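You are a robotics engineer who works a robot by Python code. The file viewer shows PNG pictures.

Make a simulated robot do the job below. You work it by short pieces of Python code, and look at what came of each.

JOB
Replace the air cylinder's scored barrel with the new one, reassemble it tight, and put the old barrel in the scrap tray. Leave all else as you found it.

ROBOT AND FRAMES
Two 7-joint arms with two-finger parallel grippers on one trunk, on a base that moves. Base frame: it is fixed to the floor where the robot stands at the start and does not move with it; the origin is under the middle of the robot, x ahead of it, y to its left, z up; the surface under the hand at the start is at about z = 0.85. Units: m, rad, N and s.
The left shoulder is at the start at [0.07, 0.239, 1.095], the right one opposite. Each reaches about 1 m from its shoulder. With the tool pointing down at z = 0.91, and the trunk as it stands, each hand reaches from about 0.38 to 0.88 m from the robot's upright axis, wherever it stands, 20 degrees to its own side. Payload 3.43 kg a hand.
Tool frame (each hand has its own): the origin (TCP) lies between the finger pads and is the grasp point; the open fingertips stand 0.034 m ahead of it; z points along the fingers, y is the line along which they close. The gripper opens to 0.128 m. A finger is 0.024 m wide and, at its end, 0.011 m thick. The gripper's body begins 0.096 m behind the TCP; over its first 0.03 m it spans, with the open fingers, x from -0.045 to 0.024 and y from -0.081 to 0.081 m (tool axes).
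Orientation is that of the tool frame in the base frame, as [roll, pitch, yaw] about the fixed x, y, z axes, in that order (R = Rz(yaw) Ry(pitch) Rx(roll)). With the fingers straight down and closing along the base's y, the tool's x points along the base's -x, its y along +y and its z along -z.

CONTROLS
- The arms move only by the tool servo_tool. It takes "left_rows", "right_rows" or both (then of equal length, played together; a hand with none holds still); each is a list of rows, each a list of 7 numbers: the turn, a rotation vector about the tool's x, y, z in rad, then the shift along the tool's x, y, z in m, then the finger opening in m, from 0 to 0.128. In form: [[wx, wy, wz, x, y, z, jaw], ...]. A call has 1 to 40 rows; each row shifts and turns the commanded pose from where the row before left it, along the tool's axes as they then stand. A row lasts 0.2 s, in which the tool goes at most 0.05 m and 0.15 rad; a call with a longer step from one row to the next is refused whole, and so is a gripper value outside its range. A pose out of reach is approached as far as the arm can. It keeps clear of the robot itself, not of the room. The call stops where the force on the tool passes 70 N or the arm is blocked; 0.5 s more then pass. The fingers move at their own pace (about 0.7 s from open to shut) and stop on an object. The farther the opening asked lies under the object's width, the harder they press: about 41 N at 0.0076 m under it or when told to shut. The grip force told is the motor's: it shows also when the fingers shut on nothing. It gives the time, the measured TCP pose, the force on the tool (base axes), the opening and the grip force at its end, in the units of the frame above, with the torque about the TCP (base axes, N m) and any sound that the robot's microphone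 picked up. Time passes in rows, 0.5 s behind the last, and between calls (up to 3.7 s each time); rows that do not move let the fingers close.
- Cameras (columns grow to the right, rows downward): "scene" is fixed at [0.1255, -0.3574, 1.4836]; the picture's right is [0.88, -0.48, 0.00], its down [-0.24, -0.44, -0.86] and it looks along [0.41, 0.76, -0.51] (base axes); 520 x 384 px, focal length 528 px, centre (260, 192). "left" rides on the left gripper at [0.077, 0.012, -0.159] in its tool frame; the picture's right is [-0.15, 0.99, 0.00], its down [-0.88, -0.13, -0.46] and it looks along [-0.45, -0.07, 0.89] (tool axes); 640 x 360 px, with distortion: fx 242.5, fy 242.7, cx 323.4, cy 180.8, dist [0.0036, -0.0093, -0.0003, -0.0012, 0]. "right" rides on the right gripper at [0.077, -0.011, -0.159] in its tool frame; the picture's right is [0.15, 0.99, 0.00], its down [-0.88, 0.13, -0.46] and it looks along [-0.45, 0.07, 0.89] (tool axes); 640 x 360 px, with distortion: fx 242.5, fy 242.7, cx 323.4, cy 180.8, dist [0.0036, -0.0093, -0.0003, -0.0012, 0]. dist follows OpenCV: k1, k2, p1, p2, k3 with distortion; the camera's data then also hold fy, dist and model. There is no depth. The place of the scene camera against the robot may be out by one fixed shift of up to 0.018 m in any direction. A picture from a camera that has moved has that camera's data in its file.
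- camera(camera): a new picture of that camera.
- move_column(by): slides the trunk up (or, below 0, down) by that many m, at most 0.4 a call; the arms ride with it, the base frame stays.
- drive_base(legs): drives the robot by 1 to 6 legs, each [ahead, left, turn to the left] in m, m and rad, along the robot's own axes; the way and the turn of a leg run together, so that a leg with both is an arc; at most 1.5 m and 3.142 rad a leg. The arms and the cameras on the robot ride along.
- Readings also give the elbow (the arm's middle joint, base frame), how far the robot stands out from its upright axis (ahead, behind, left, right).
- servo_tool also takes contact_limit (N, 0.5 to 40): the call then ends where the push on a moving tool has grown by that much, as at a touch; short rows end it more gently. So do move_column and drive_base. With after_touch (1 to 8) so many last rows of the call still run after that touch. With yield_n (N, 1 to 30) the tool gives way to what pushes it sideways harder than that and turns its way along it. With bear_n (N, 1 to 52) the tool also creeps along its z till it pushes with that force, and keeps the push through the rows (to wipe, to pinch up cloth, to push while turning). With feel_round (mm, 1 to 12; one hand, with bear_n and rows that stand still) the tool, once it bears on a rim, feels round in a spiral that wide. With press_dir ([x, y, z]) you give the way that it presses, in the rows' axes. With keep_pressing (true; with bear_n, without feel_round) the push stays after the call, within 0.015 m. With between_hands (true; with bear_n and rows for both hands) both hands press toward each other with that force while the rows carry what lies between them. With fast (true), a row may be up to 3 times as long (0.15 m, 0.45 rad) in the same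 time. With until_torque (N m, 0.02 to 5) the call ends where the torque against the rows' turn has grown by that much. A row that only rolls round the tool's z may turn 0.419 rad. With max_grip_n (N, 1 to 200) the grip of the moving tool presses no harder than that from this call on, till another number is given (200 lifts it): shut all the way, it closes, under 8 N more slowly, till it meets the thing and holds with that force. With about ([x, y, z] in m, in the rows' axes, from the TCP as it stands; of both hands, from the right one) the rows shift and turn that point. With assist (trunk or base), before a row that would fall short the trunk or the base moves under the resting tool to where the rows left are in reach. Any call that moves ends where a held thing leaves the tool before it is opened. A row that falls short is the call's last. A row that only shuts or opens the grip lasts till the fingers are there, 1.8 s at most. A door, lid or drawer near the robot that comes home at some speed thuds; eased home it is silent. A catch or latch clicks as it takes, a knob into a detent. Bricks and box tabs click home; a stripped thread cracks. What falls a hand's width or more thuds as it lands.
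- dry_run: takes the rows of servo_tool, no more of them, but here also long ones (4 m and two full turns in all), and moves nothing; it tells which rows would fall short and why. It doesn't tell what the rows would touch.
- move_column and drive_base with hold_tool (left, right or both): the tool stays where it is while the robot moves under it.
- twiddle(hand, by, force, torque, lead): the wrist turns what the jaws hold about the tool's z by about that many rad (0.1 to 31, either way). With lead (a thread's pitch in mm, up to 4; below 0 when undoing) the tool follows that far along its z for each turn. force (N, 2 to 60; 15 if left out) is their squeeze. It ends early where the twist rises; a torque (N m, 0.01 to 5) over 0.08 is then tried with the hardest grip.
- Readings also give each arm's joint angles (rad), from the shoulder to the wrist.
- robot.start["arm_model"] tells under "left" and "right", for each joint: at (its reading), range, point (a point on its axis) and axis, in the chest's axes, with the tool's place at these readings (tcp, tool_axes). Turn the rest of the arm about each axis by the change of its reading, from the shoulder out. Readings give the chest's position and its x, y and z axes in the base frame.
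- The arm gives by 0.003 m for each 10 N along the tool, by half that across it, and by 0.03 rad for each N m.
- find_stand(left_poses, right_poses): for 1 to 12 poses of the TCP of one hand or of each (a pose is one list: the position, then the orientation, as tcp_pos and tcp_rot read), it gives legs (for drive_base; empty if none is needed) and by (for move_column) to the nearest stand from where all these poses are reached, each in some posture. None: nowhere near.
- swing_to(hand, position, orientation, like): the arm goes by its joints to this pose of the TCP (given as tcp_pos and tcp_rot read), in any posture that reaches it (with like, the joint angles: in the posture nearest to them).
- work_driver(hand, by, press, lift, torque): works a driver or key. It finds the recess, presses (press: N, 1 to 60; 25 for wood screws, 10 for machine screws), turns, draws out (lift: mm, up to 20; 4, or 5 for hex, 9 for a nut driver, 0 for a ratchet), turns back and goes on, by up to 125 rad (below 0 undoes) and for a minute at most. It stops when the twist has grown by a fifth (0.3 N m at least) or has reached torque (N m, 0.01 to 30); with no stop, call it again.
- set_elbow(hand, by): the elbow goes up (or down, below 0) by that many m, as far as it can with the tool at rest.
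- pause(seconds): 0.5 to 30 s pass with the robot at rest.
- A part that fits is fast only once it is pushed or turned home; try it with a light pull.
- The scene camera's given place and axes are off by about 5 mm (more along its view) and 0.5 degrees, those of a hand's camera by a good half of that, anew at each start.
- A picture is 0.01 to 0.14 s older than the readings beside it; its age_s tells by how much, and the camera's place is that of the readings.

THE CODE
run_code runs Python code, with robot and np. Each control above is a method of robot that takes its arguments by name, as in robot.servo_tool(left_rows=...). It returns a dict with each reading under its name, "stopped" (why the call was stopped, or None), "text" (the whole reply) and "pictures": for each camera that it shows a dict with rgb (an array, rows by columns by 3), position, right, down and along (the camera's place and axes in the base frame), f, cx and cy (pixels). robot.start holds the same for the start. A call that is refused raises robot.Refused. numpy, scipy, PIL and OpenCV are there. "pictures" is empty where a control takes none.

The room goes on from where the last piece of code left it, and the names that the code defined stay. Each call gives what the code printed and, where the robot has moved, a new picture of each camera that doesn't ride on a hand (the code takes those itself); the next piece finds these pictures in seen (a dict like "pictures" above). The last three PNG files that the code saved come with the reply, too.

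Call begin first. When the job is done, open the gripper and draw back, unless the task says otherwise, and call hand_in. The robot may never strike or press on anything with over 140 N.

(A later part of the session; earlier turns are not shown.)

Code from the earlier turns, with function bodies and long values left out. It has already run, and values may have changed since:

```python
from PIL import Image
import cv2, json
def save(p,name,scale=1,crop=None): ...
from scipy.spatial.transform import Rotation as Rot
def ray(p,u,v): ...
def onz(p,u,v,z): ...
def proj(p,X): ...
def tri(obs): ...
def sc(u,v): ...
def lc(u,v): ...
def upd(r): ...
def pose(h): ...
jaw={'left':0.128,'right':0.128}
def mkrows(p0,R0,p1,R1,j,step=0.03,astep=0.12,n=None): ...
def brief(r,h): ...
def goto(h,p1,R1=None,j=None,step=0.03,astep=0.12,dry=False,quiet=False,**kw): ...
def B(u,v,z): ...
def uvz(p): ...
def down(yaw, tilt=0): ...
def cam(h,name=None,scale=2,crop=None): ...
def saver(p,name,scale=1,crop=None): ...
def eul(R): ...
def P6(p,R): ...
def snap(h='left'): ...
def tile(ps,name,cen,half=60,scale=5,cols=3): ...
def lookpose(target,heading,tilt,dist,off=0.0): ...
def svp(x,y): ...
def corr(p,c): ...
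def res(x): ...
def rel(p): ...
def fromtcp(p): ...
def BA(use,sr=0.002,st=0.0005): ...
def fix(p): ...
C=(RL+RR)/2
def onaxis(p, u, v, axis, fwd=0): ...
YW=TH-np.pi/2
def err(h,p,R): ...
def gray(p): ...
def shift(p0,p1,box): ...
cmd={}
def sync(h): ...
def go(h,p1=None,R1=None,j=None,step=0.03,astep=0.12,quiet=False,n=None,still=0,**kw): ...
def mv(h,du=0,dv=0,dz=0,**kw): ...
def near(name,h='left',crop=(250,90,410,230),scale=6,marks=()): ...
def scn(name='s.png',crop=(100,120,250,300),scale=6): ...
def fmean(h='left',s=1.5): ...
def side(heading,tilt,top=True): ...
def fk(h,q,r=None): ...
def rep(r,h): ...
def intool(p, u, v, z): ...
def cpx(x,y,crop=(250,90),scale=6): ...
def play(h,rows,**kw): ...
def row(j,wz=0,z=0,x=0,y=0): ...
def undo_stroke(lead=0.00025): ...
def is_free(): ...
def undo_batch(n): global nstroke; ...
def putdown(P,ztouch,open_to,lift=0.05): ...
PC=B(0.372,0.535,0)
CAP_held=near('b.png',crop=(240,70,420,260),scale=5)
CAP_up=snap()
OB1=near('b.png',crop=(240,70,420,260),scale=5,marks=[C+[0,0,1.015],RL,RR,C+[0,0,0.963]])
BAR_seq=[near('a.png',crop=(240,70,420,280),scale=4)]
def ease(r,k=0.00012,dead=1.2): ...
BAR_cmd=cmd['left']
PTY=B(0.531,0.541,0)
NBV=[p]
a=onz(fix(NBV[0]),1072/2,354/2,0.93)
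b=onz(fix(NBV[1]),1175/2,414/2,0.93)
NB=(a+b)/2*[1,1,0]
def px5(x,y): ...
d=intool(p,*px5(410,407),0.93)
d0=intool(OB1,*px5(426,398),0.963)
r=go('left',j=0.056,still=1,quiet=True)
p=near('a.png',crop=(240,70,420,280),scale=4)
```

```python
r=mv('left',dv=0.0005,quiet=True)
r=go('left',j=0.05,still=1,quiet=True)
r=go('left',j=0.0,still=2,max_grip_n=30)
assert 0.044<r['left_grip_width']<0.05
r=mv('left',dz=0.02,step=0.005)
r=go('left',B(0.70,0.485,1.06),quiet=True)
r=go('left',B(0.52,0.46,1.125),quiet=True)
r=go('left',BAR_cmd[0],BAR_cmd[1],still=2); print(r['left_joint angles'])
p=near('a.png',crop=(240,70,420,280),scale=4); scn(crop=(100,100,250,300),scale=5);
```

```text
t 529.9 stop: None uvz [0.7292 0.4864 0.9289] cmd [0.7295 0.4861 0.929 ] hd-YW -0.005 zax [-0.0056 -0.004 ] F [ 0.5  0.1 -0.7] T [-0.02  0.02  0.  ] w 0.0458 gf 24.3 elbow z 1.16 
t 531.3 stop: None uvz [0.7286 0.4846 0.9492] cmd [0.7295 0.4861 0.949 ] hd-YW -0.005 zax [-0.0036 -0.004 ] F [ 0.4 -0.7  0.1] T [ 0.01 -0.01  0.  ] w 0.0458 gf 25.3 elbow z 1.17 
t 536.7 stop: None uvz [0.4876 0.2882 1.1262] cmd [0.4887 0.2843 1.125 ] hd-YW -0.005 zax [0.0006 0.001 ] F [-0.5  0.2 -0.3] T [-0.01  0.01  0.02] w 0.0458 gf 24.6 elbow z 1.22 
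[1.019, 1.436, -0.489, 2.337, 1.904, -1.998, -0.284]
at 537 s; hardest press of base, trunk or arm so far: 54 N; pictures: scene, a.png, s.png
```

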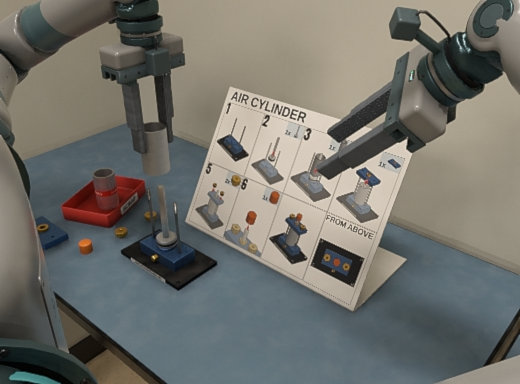

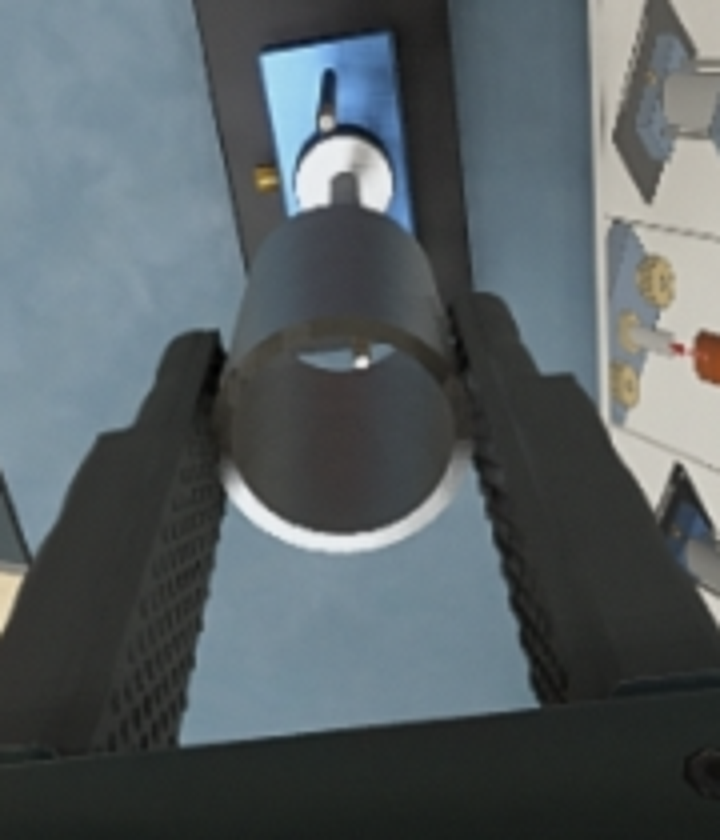

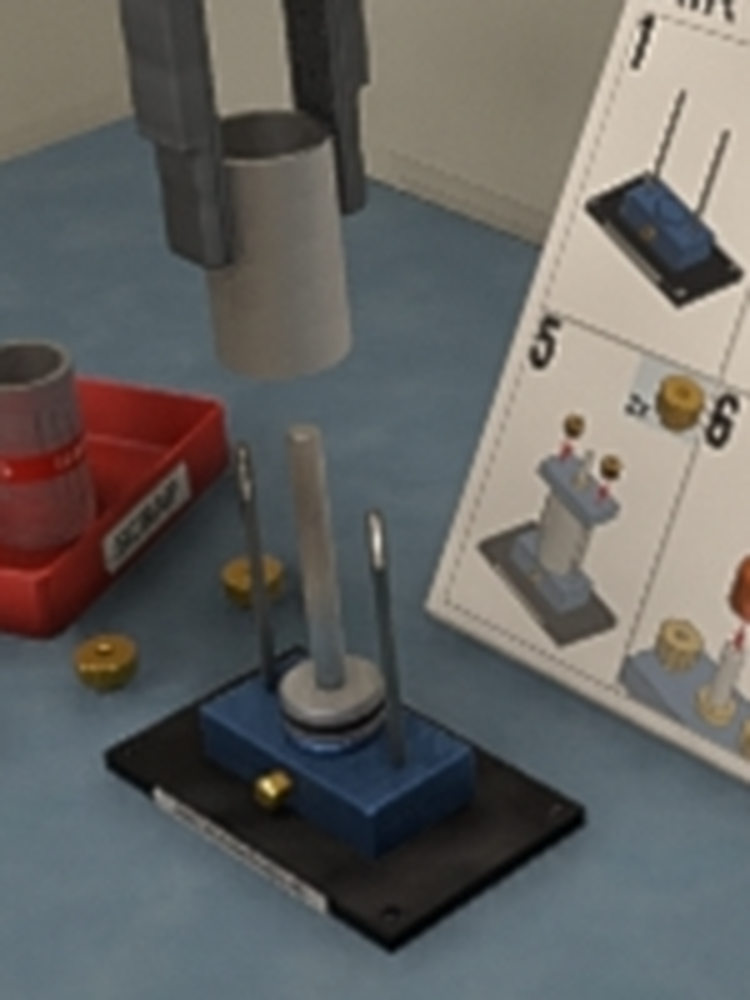

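```python
print([round(float(p['tcp'][2]),4) for p in BAR_seq])
def hp(p):
    g=gray(p); g=np.log(g+12); return (g-cv2.GaussianBlur(g,(0,0),4)).astype(np.float32)
def match(ref,cur,box):
    x0,y0,x1,y1=box; a=hp(ref)[y0:y1,x0:x1]; b=hp(cur); m=10
    sc=cv2.matchTemplate(b[y0-m:y1+m,x0-m:x1+m],a,cv2.TM_CCOEFF_NORMED); _,mx,_,loc=cv2.minMaxLoc(sc)
    W=np.array([[1,0,x0+loc[0]-m],[0,1,y0+loc[1]-m]],np.float32)
    cc,W=cv2.findTransformECC(a,b,W,cv2.MOTION_TRANSLATION,(3,100,1e-6),None,1)
    return W[:,2]-[x0,y0],cc
def offset(ref,cur,X,half=(30,14)):
    # how far the hand must go (u,v) so that the place X is seen as in ref
    u,v=proj(fix(ref),X)[0]; box=(int(u-half[0]),int(v-half[1]),int(u+half[0]),int(v+half[1]))
    s,cc=match(ref,cur,box); q=fix(ref)
    d=uvz(onz(q,u+s[0],v+s[1],X[2])-onz(q,u,v,X[2]))
    return d[:2],cc
XB=C+B(0,0.046,0.883)
def align(ref,X=XB,n=3,tol=0.0003,bias=(0,0),half=(32,12)):
    for i in range(n+1):
        p=snap(); d,cc=offset(ref,p,X,half); d=d+np.array(bias)
        print('   off mm',(d*1000).round(2),'cc %.2f'%cc,'z',p['tcp'][2],'ref z',ref['tcp'][2])
        if np.linalg.norm(d)<tol or i==n or cc<0.6: return p,d
        mv('left',du=d[0],dv=d[1],still=1,quiet=True)
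r=go('left',R1=down(YW+0.008),quiet=True)
align(BAR_seq[-1],n=2)
for k in (-3,-4,-5):
    r=go('left',np.r_[cmd['left'][0][:2],{-3:1.065,-4:1.025,-5:0.995}[k]],step=0.005,contact_limit=2.5)
    if r['stopped']: break
    p,d=align(BAR_seq[k],n=2)
def pair(a,b,name,crop=(270,80,380,220),scale=6):
    ims=[Image.fromarray(x['rgb']).crop(crop) for x in (a,b)]; w,h=ims[0].size
    T=Image.new('RGB',(2*w*scale,h*scale))
    for i,im in enumerate(ims): T.paste(im.resize((w*scale,h*scale),Image.BICUBIC),(i*w*scale,0))
    T.save(name)
pair(BAR_seq[k],p,'a.png'); scn();
```

```text
[0.9609, 0.9641, 0.9668, 0.9703, 0.9752, 0.9766, 0.9798, 0.985, 0.9953, 1.0255, 1.0652, 1.1053, 1.1246]
   off mm [ 0.9  -2.68] cc 0.98 z 1.1257 ref z 1.1246
   off mm [-0.09  0.77] cc 0.98 z 1.1259 ref z 1.1246
   off mm [0.64 0.86] cc 0.98 z 1.1242 ref z 1.1246
t 541.5 stop: None uvz [0.4875 0.2816 1.0665] cmd [0.4895 0.2824 1.065 ] hd-YW 0.004 zax [ 0.0006 -0.002 ] F [-0.3 -0.1 -0.9] T [-0.03  0.04  0.  ] w 0.0458 gf 25.0 elbow z 1.22 
   off mm [2.59 2.04] cc 0.98 z 1.0665 ref z 1.0652
   off mm [ 0.58 -0.56] cc 0.98 z 1.0651 ref z 1.0652
   off mm [-0.94  0.41] cc 0.98 z 1.0658 ref z 1.0652
t 545.2 stop: None uvz [0.4917 0.2841 1.0265] cmd [0.4926 0.2839 1.025 ] hd-YW 0.002 zax [ 0.0006 -0.002 ] F [ 0.1 -0.7 -1. ] T [ 0.03 -0.03  0.01] w 0.0458 gf 24.8 elbow z 1.22 
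   off mm [-3.04 -0.4 ] cc 0.97 z 1.0265 ref z 1.0255
   off mm [-0.29  0.28] cc 0.98 z 1.0283 ref z 1.0255
   off mm [-0.16  0.2 ] cc 0.99 z 1.0282 ref z 1.0255
t 548.0 stop: None uvz [0.4863 0.2833 0.9956] cmd [0.4893 0.2837 0.995 ] hd-YW 0.002 zax [-0.0016 -0.    ] F [-0.1 -0.3 -0.9] T [-0.02 -0.   -0.01] w 0.0458 gf 25.0 elbow z 1.22 
   off mm [ 1.77 -0.26] cc 0.98 z 0.9956 ref z 0.9953
   off mm [ 0.1  -0.17] cc 0.99 z 0.9974 ref z 0.9953
at 548 s; hardest press of base, trunk or arm so far: 54 N; pictures: scene, a.png, s.png
```

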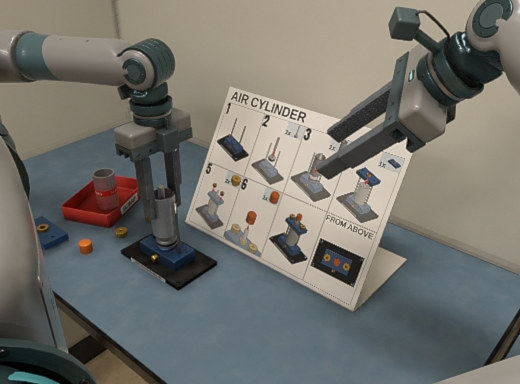

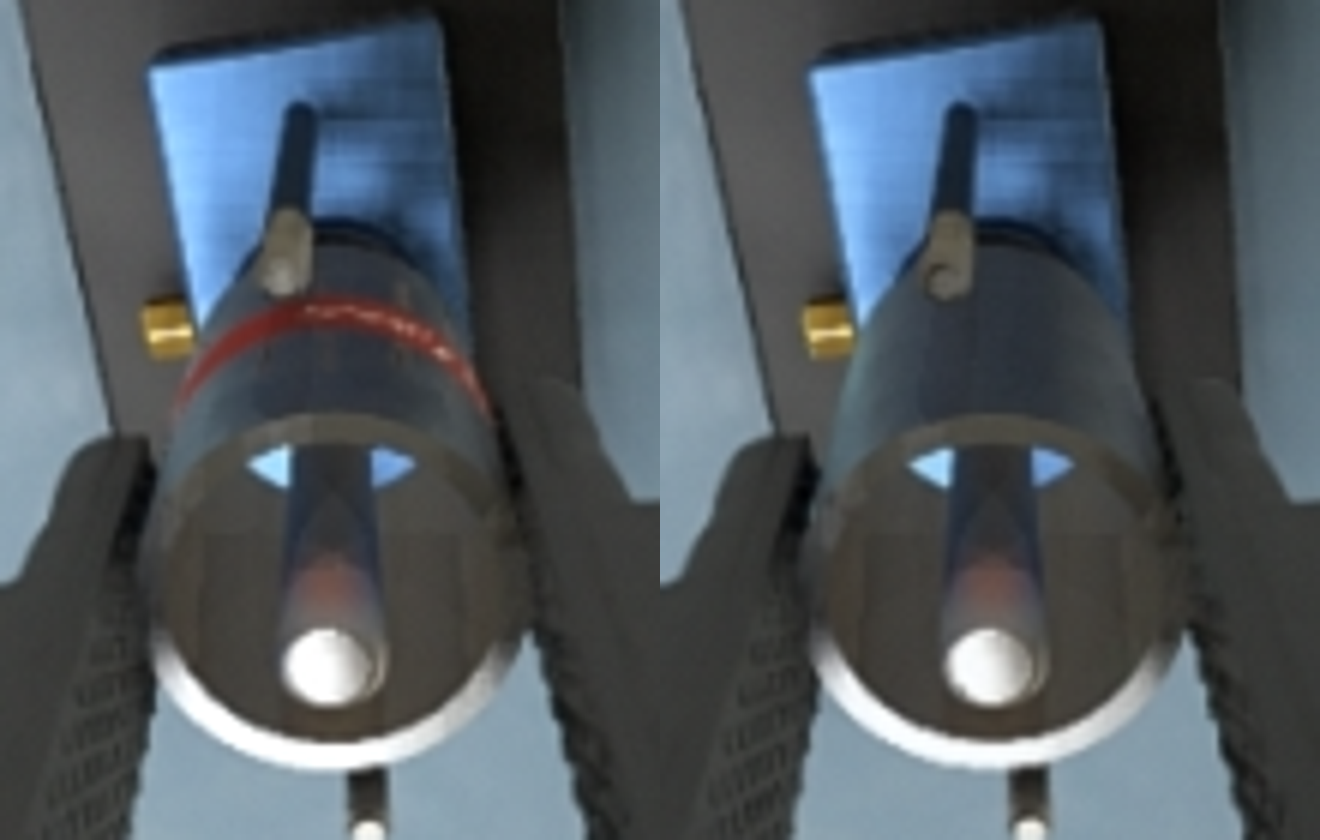

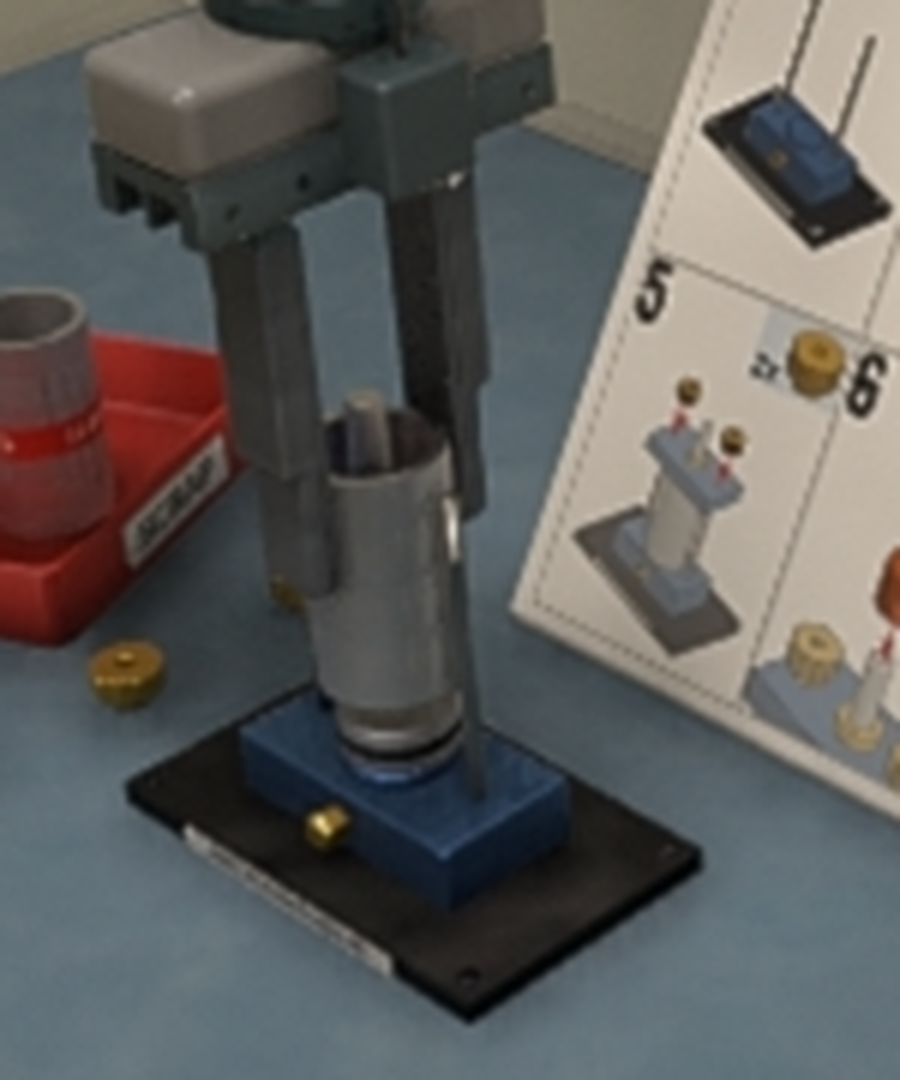

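```python
def nearest(seq):
    z=cmd['left'][0][2]; return min(seq,key=lambda p:abs(p['tcp'][2]-z))
def down_to(z,seq,X=XB,lim=3,n=2,tol=0.0004,gain=0.7,**kw):
    r=go('left',np.r_[cmd['left'][0][:2],z],step=0.001,contact_limit=lim)
    if r['stopped']: return r
    for i in range(n+1):
        ref=nearest(seq); p=snap(); d,cc=offset(ref,p,X,(32,12))
        print('   off mm',(d*1000).round(2),'cc %.2f'%cc,'z',p['tcp'][2],'ref z',ref['tcp'][2])
        if np.linalg.norm(d)<tol or i==n or cc<0.6: break
        mv('left',du=gain*d[0],dv=gain*d[1],still=1,quiet=True)
    return r
for z in (0.989,0.985,0.982,0.979,0.976):
    r=down_to(z,BAR_seq,n=2 if z>0.981 else 0)
    if r['stopped']: break
p=snap(); pair(nearest(BAR_seq),p,'a.png'); scn();
```

```text
t 550.2 stop: None uvz [0.4896 0.2832 0.9898] cmd [0.4911 0.2835 0.989 ] hd-YW 0.002 zax [ 0.0006 -0.002 ] F [ 0.1 -0.  -0.1] T [0. 0. 0.] w 0.0458 gf 24.8 elbow z 1.22 
   off mm [-1.06  0.58] cc 0.95 z 0.9898 ref z 0.985
   off mm [-0.27  0.64] cc 0.96 z 0.9905 ref z 0.985
   off mm [-0.09 -0.01] cc 0.97 z 0.9892 ref z 0.985
t 552.6 stop: None uvz [0.4891 0.2842 0.985 ] cmd [0.4901 0.2843 0.985 ] hd-YW 0.002 zax [-0.0016 -0.    ] F [ 0.8  0.1 -2.7] T [-0.01  0.05  0.  ] w 0.0458 gf 24.6 elbow z 1.22 
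   off mm [ 0.13 -0.31] cc 0.98 z 0.985 ref z 0.985
t 553.6 stop: None uvz [0.4873 0.284  0.9826] cmd [0.4901 0.2843 0.982 ] hd-YW 0.002 zax [-0.0016 -0.    ] F [-0.5 -0.8 -1. ] T [-0.02 -0.05  0.01] w 0.0458 gf 23.7 elbow z 1.22 
   off mm [-0.13 -1.47] cc 0.97 z 0.9826 ref z 0.9798
   off mm [-0.15 -0.9 ] cc 0.97 z 0.9832 ref z 0.9798
   off mm [ 0.09 -0.02] cc 0.99 z 0.9839 ref z 0.9798
t 555.9 stop: None uvz [0.4896 0.2834 0.9789] cmd [0.4899 0.2827 0.979 ] hd-YW 0.002 zax [-0.0016 -0.002 ] F [-0.6  0.5 -2.1] T [0.04 0.06 0.  ] w 0.0458 gf 24.7 elbow z 1.22 
   off mm [-0.09 -0.18] cc 0.98 z 0.9789 ref z 0.9798
t 557.1 stop: None uvz [0.4883 0.2823 0.9774] cmd [0.4899 0.2827 0.976 ] hd-YW 0.002 zax [-0.0016 -0.    ] F [ 0.5  0.  -2. ] T [ 0.05 -0.02 -0.03] w 0.0458 gf 24.2 elbow z 1.22 
   off mm [0.41 0.49] cc 0.98 z 0.9774 ref z 0.9766
at 557 s; hardest press of base, trunk or arm so far: 54 N; pictures: scene, a.png, s.png
```

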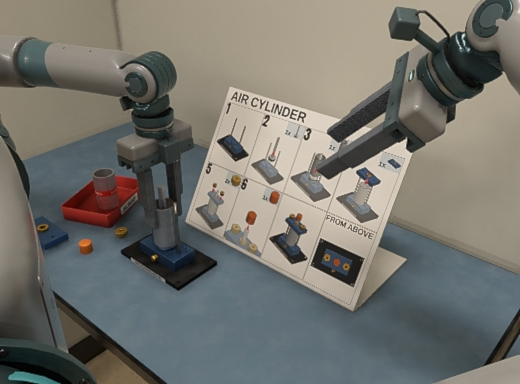

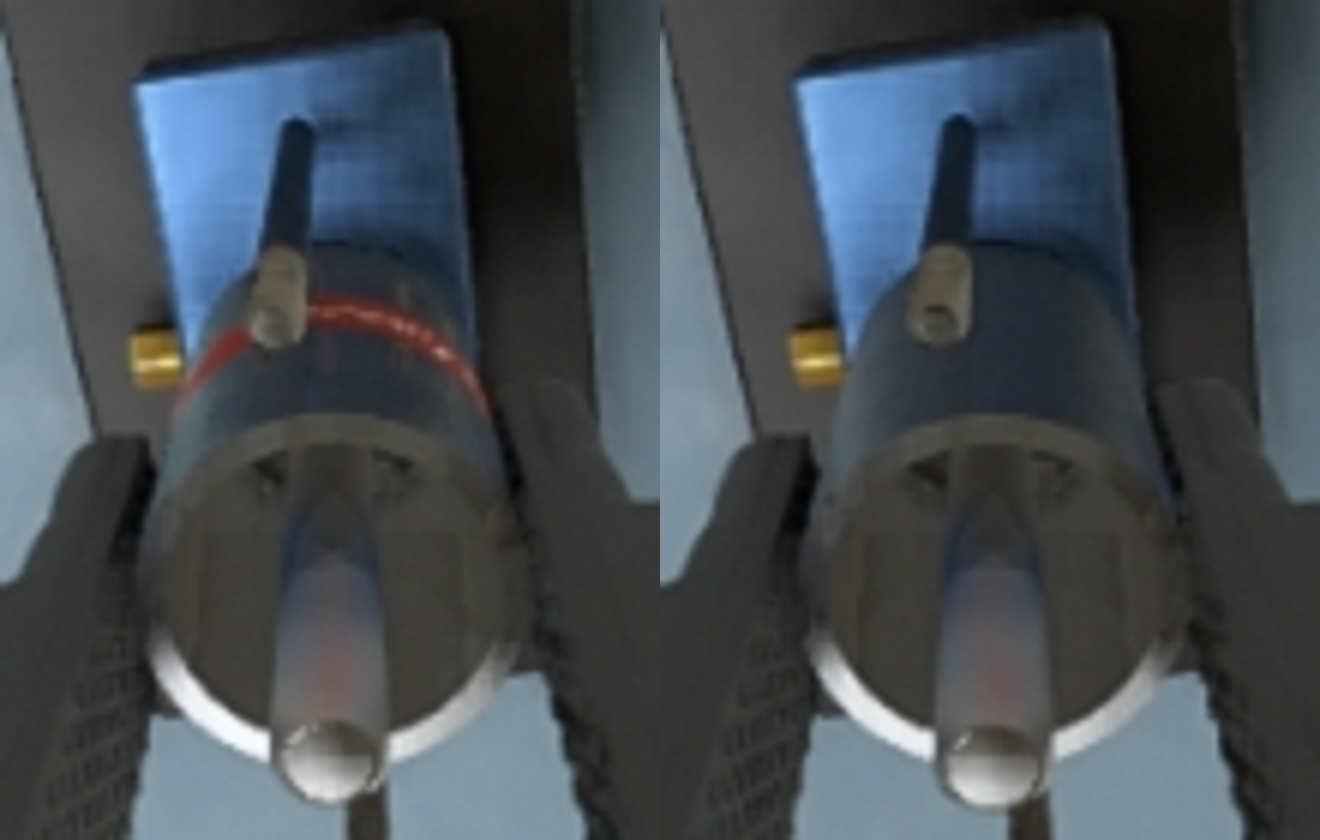

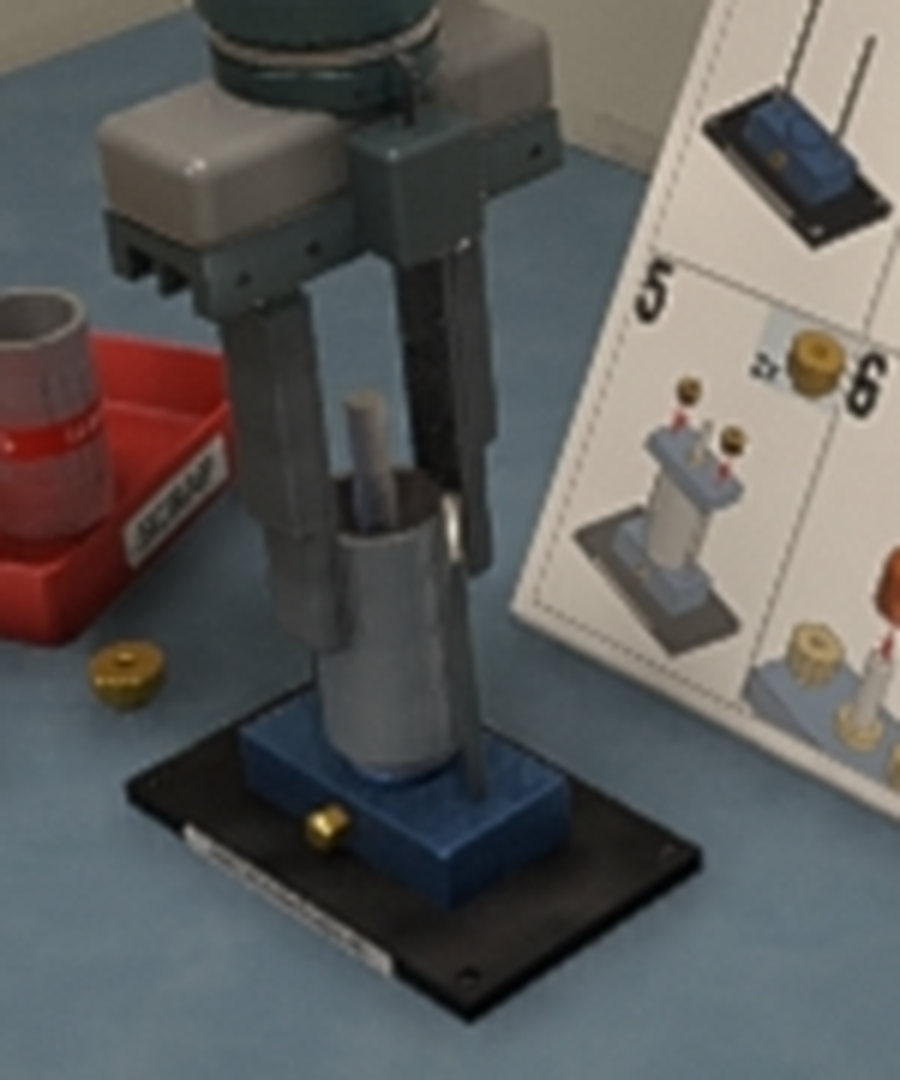

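```python
for z in (0.971,0.968,0.965,0.962,0.956):
    r=down_to(z,BAR_seq,n=2 if z>0.966 else 0,lim=4)
    if r['stopped']: break
print(fmean())
p=snap(); pair(BAR_seq[0],p,'a.png'); scn();
```

```text
t 558.8 stop: None uvz [0.4882 0.2829 0.9712] cmd [0.4899 0.2827 0.971 ] hd-YW 0.002 zax [ 0.0006 -0.002 ] F [-0.5 -0.5 -0.2] T [-0.   -0.04  0.  ] w 0.0458 gf 24.7 elbow z 1.22 
   off mm [1.19 0.68] cc 0.97 z 0.9712 ref z 0.9703
   off mm [0.93 0.54] cc 0.98 z 0.9708 ref z 0.9703
   off mm [-0.41  0.32] cc 0.97 z 0.9723 ref z 0.9703
t 561.2 stop: None uvz [0.4902 0.2839 0.9686] cmd [0.4914 0.2835 0.968 ] hd-YW 0.002 zax [-0.0016 -0.002 ] F [ 0.4 -1.2  0.2] T [-0.04  0.03  0.02] w 0.0458 gf 24.6 elbow z 1.22 
   off mm [-1.33 -1.27] cc 0.96 z 0.9686 ref z 0.9668
   off mm [-0.57 -0.19] cc 0.98 z 0.969 ref z 0.9668
   off mm [-0.32  0.55] cc 0.97 z 0.9695 ref z 0.9668
t 563.9 stop: touch stopped in row 4 ( uvz [0.4889 0.2827 0.969 ] cmd [0.4889 0.2827 0.969 ] hd-YW 0.006 zax [-0.0046 -0.    ] F [-0.4 -0.4  1.1] T [0.06 0.02 0.01] w 0.0458 gf 24.9 elbow z 1.22 
(array([ 0.492 , -0.3975,  0.9   ]), array([ 0.0457, -0.0491, -0.01  ]))
at 565 s; hardest press of base, trunk or arm so far: 54 N; pictures: scene, a.png, s.png
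```

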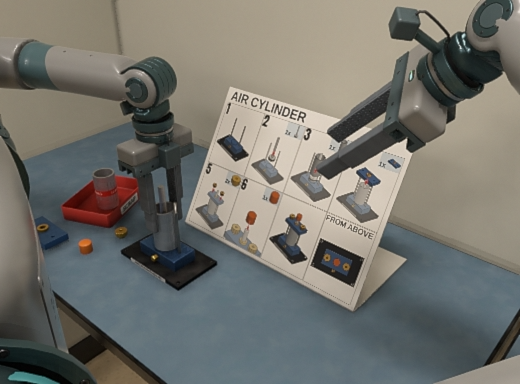

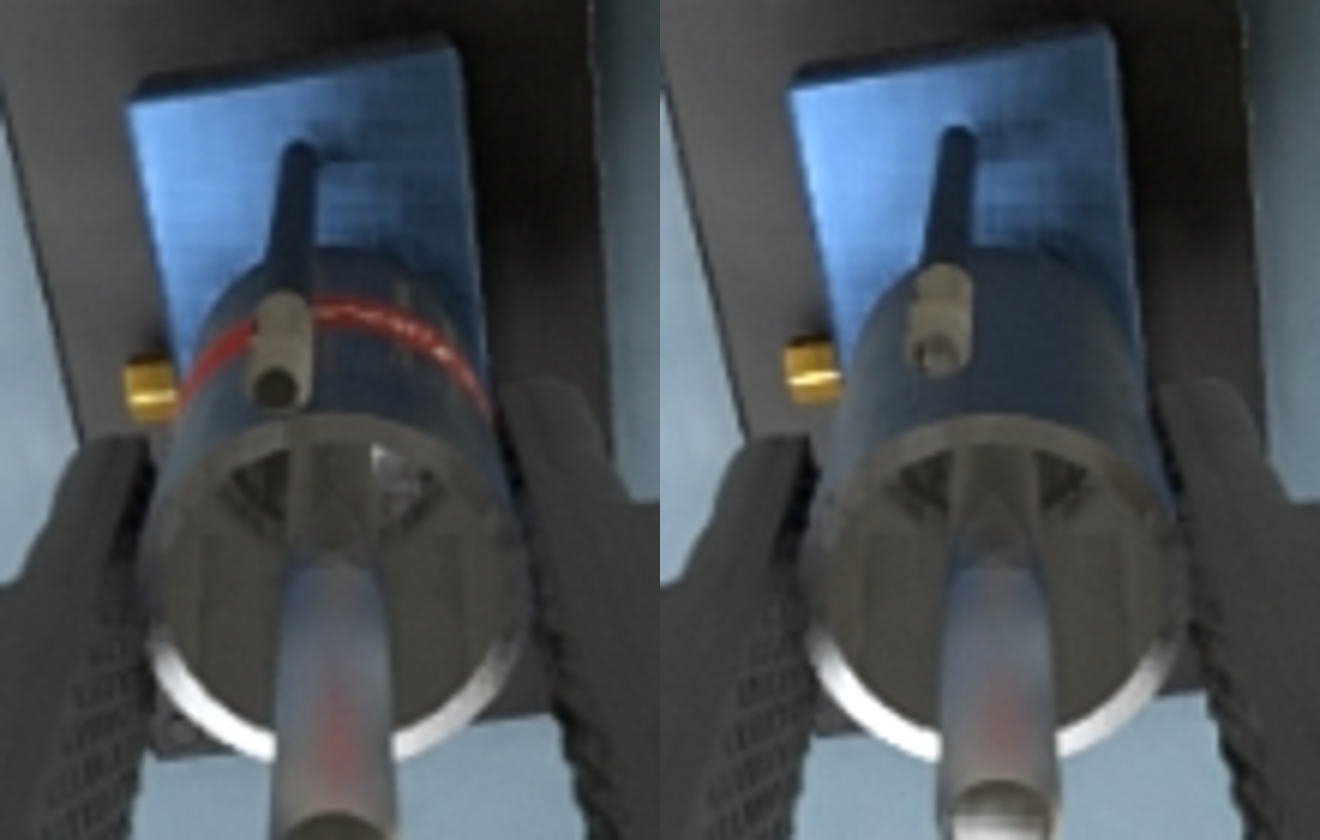

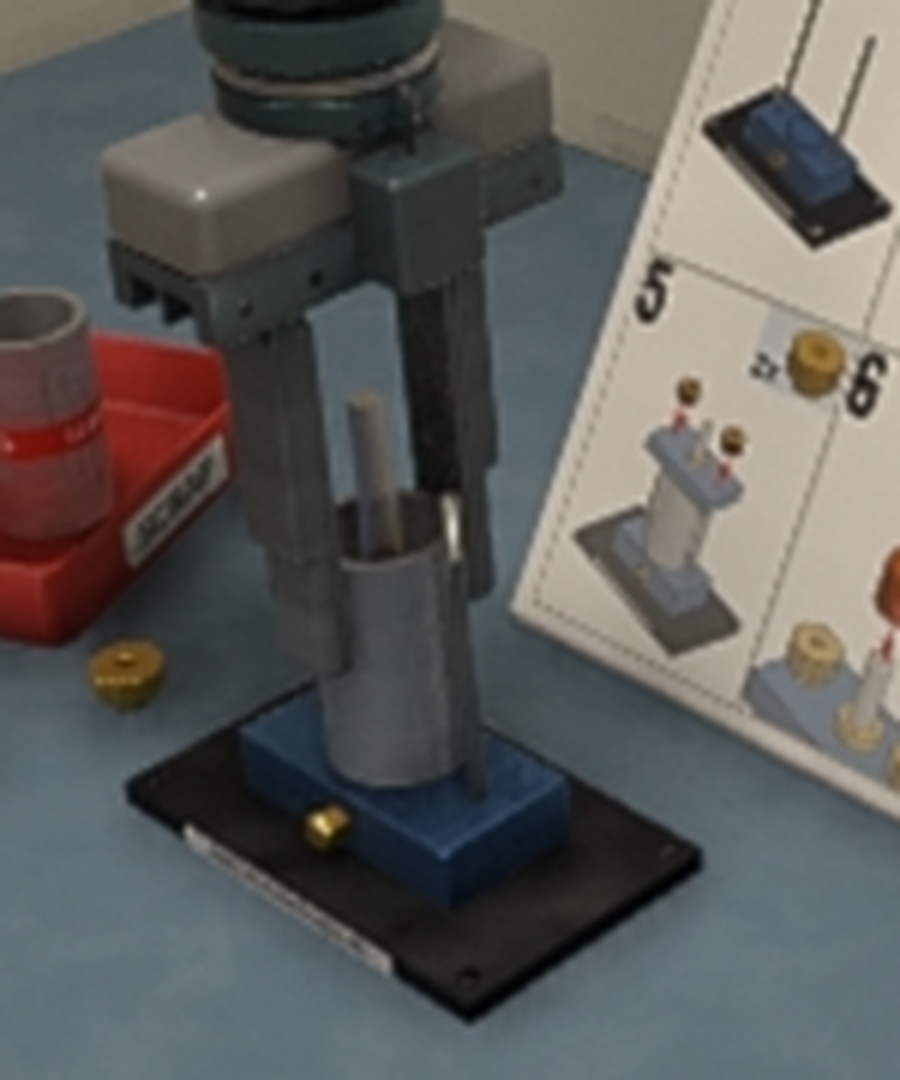

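```python
for ref in BAR_seq[:5]:
    d,cc=offset(ref,p,XB,(32,12)); print(ref['tcp'][2],(d*1000).round(2),round(cc,2))
r=play('left',[row(0)]*10,bear_n=8,feel_round=3); rep(r,'left')
print(fmean())
p=snap(); pair(BAR_seq[0],p,'a.png'); scn();
```

```text
0.9609 [-0.26  2.17] 0.96
0.9641 [-0.13  1.53] 0.96
0.9668 [-0.19  0.1 ] 0.99
0.9703 [0.56 0.75] 0.97
0.9752 [ 0.83 -0.54] 0.94
t 582.5 stop: None uvz [0.4875 0.2835 0.9622] cmd [0.4875 0.2835 0.9622] hd-YW 0.012 zax [ 0.0018 -0.018 ] F [ 1.2 -3.6  4.7] T [-0.18 -0.18 -0.07] w 0.0457 gf 24.2 elbow z 1.22 the left tool went since the first touch: [-0.001, 0.0022, -0.0054]
(array([ 2.907 , -4.5032,  5.4   ]), array([-0.1648, -0.1839, -0.02  ]))
at 584 s; hardest press of base, trunk or arm so far: 54 N; pictures: scene, a.png, s.png
```

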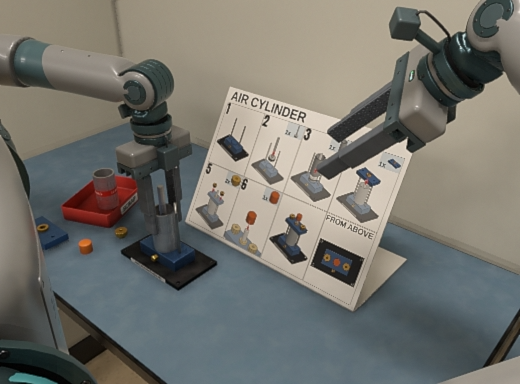

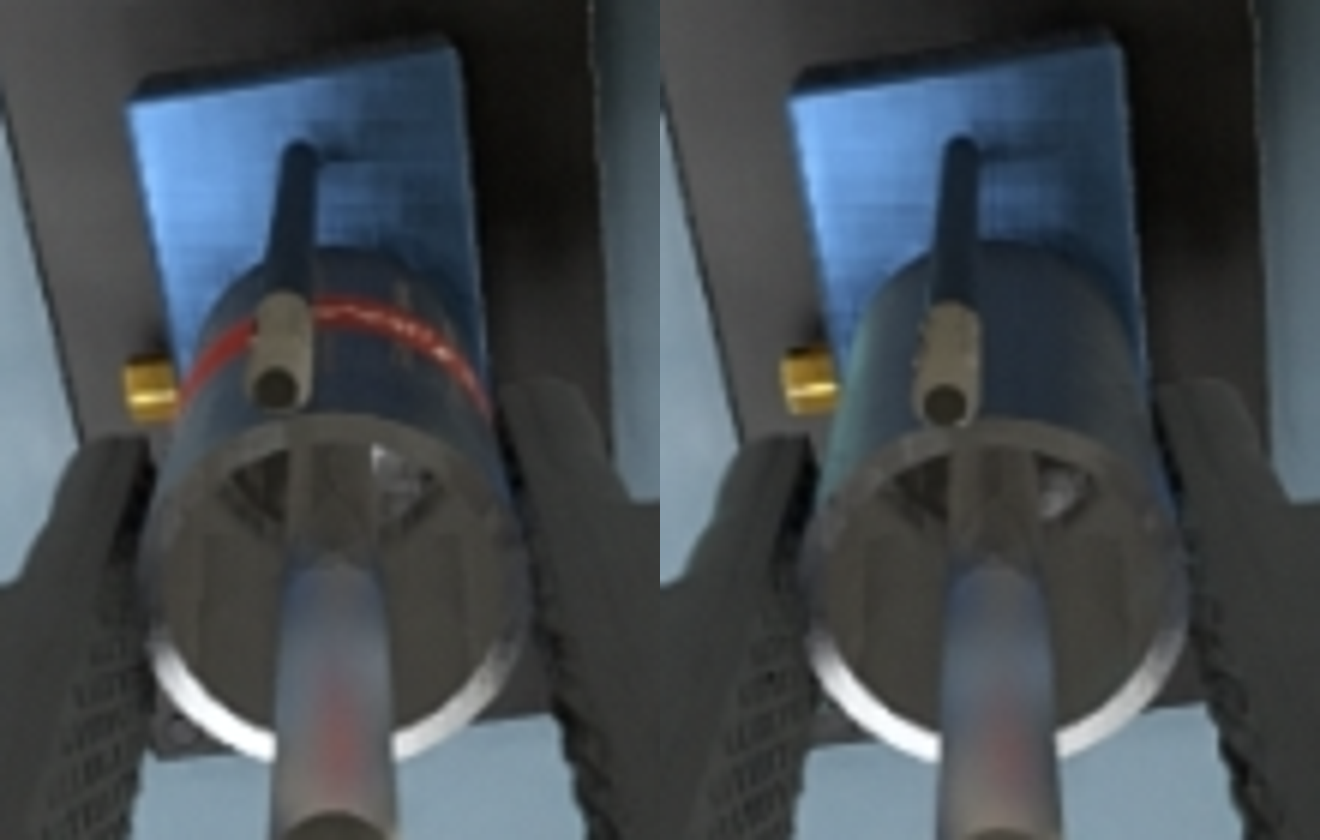

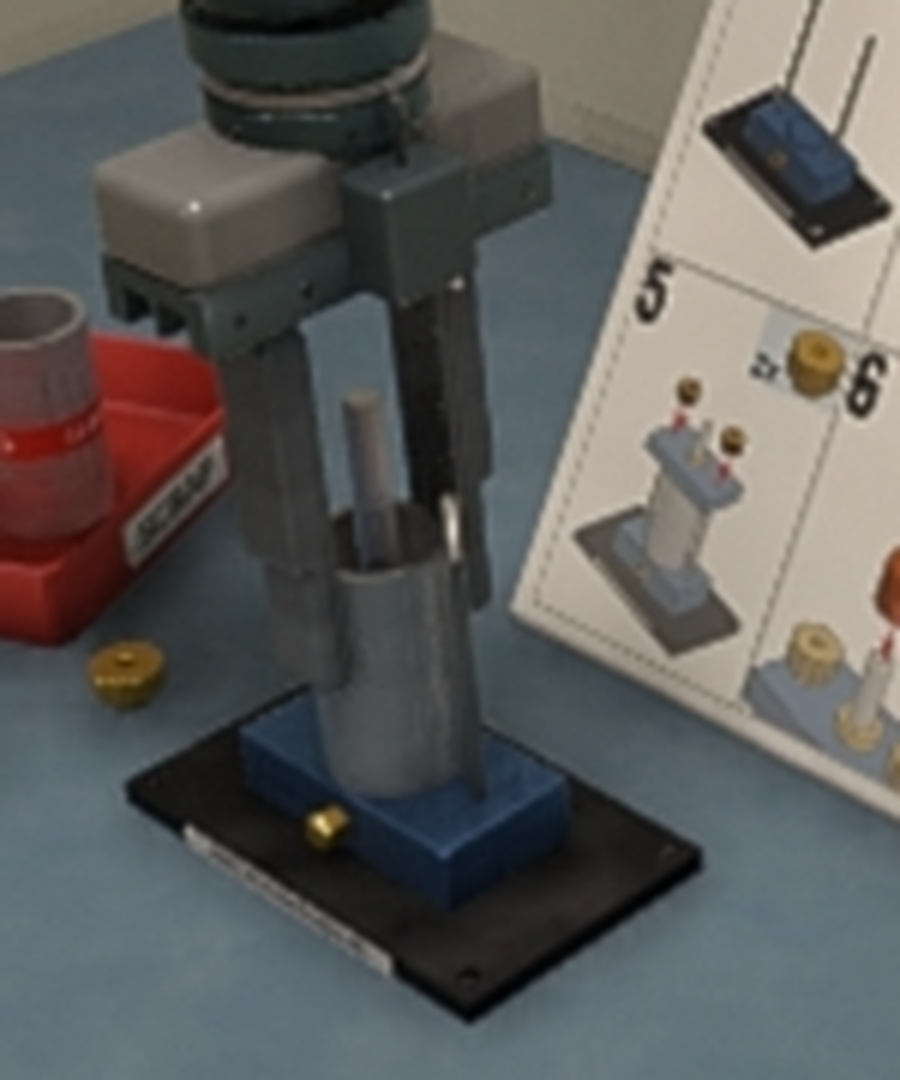

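```python
r=mv('left',du=0.0008,dv=-0.0013,still=3)
r=go('left',j=0.052,still=2,quiet=True); r=go('left',j=0.066,still=2)
def resync(h='left',n=4):
    # mean of several readings, with small moves in between
    p0,R0=cmd[h]; E=[]
    for i in range(n):
        play(h,[row(jaw[h],z=-0.004),row(jaw[h],z=0.004),row(jaw[h])]); E.append(pose(h)[0])
    cmd[h]=(np.mean(E,0),pose(h)[1]); print('resync',uvz(cmd[h][0]-p0)*1000,uvz(Rot.from_matrix(cmd[h][1]@R0.T).as_rotvec())*1000)
r=mv('left',dz=0.05,step=0.01)
resync()
r=go('left',C+[0,0,1.02],down(YW+0.004),still=1)
p=snap(); pair(OB1,p,'a.png',crop=(270,70,380,215)); S_new=scn();
```

```text
t 584.8 stop: None uvz [0.4875 0.2836 0.9622] cmd [0.4883 0.2822 0.9622] hd-YW -0.003 zax [-0.0016 -0.019 ] F [ 0.4 -3.6  5.2] T [-0.14 -0.17  0.08] w 0.0457 gf 23.8 elbow z 1.22 
t 588.0 stop: None uvz [0.4879 0.2837 0.962 ] cmd [0.4883 0.2822 0.9622] hd-YW -0.002 zax [-0.0036 -0.024 ] F [-0.1  0.  -0.2] T [-0.04 -0.02 -0.01] w 0.0657 gf 0.1 elbow z 1.23 
t 589.6 stop: None uvz [0.489  0.2863 1.01  ] cmd [0.4883 0.2822 1.0122] hd-YW -0.010 zax [-0.0147 -0.0139] F [0.6 0.3 0.2] T [-0.01  0.05  0.01] w 0.0657 gf 0.2 elbow z 1.22 
resync [ 1.315   1.8171 -2.375 ] [  3.9757  17.1891 -22.2744]
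t 593.3 stop: None uvz [0.4873 0.2842 1.0195] cmd [0.4883 0.2841 1.02  ] hd-YW 0.009 zax [0.0056 0.0041] F [ 0.  -0.2 -0.4] T [-0.    0.02  0.02] w 0.0657 gf 0.1 elbow z 1.21
at 593 s; hardest press of base, trunk or arm so far: 54 N; pictures: scene, a.png, s.png
```

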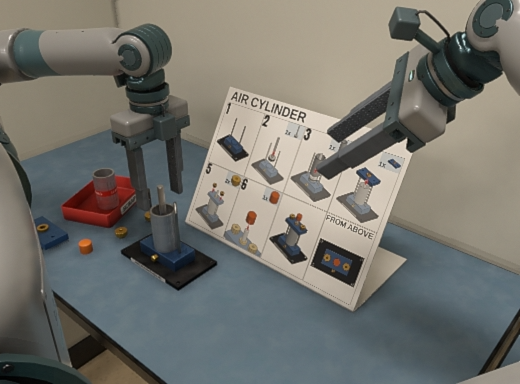

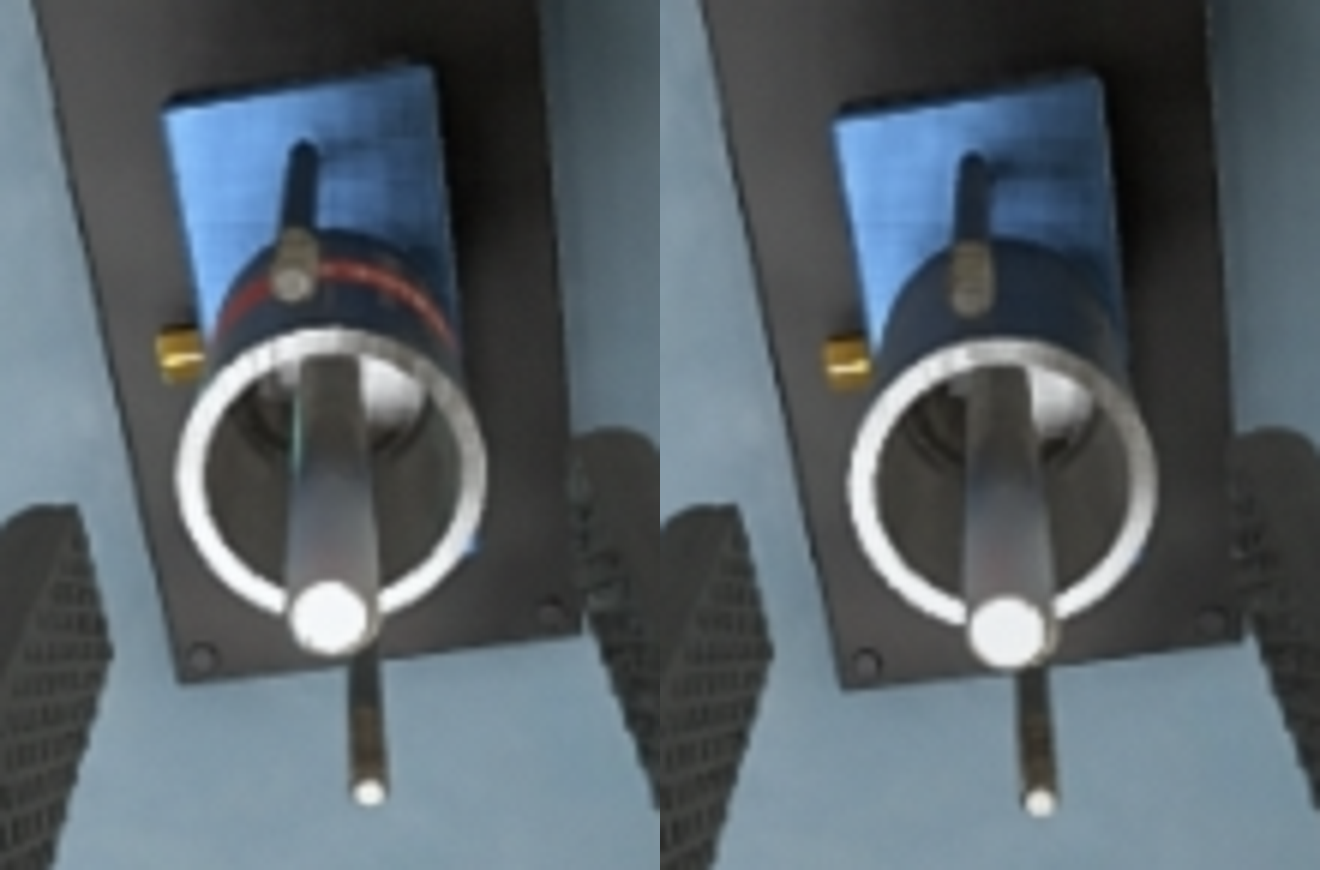

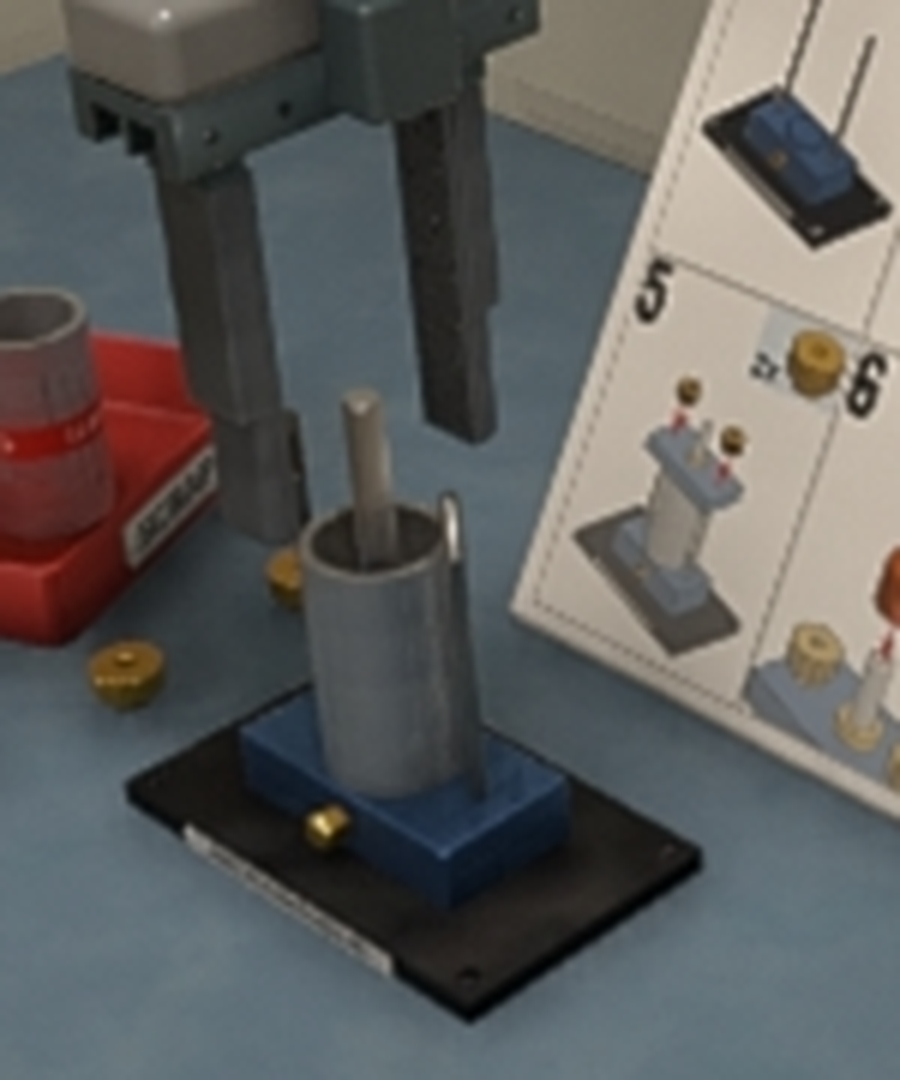

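```python
def err_now(): 
    p,R=pose('left'); print('   meas-cmd',(uvz(p-cmd['left'][0])*1000).round(1),(uvz(Rot.from_matrix(R@cmd['left'][1].T).as_rotvec())*1000).round(1))
r=go('left',C+[0,0,1.08],down(YW),quiet=True); err_now()
r=go('left',PC+[0,0,1.08],j=0.064,quiet=True); err_now()
r=go('left',PC+[0,0,0.928]); err_now()
XC=PC+[0,0,0.868]
p,d=align(CAP_up,XC,n=2,half=(22,40),tol=0.0005)
r=mv('left',dz=-0.03,step=0.005,contact_limit=3); err_now()
r=go('left',np.r_[cmd['left'][0][:2],0.8885],step=0.002,contact_limit=3); err_now()
p=snap(); d,cc=offset(CAP_held,p,XC,(20,45)); print(d*1000,cc)
pair(CAP_held,p,'a.png',crop=(270,85,380,230))
```

```text
meas-cmd [-1.1  2.1 -0.9] [-4.  -3.6 -0.6]
   meas-cmd [-1.3 -0.3 -0.8] [ 1.  -7.6  7.4]
t 598.7 stop: None uvz [0.3704 0.536  0.9274] cmd [0.372 0.535 0.928] hd-YW 0.008 zax [0.0066 0.0021] F [-0.5 -0.4  0. ] T [-0.01  0.01  0.02] w 0.0638 gf 0.1 elbow z 1.32 
   meas-cmd [-1.6  1.  -0.6] [ 2.  -6.6  8.4]
   off mm [ 0.7  -0.88] cc 0.99 z 0.9274 ref z 0.9278
   off mm [-0.43  0.26] cc 0.99 z 0.9283 ref z 0.9278
   off mm [-0.24  0.49] cc 0.99 z 0.9285 ref z 0.9278
t 601.5 stop: None uvz [0.3712 0.5341 0.8969] cmd [0.3723 0.5344 0.898 ] hd-YW 0.008 zax [0.0066 0.0021] F [-0.2 -1.1 -0.1] T [ 0.02 -0.01 -0.01] w 0.0638 gf 0.0 elbow z 1.31 
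   meas-cmd [-1.1 -0.2 -1.1] [ 2.  -6.6  8.4]
t 603.0 stop: None uvz [0.3716 0.5368 0.8883] cmd [0.3723 0.5344 0.8885] hd-YW 0.008 zax [0.0066 0.0021] F [-0.1  0.  -0.3] T [-0.01 -0.01  0.01] w 0.0638 gf 0.1 elbow z 1.30 
   meas-cmd [-0.7  2.4 -0.2] [ 2.  -6.6  8.4]
[ 0.2985 -1.1677] 0.9798398281326836
at 603 s; hardest press of base, trunk or arm so far: 54 N; pictures: scene, a.png
```

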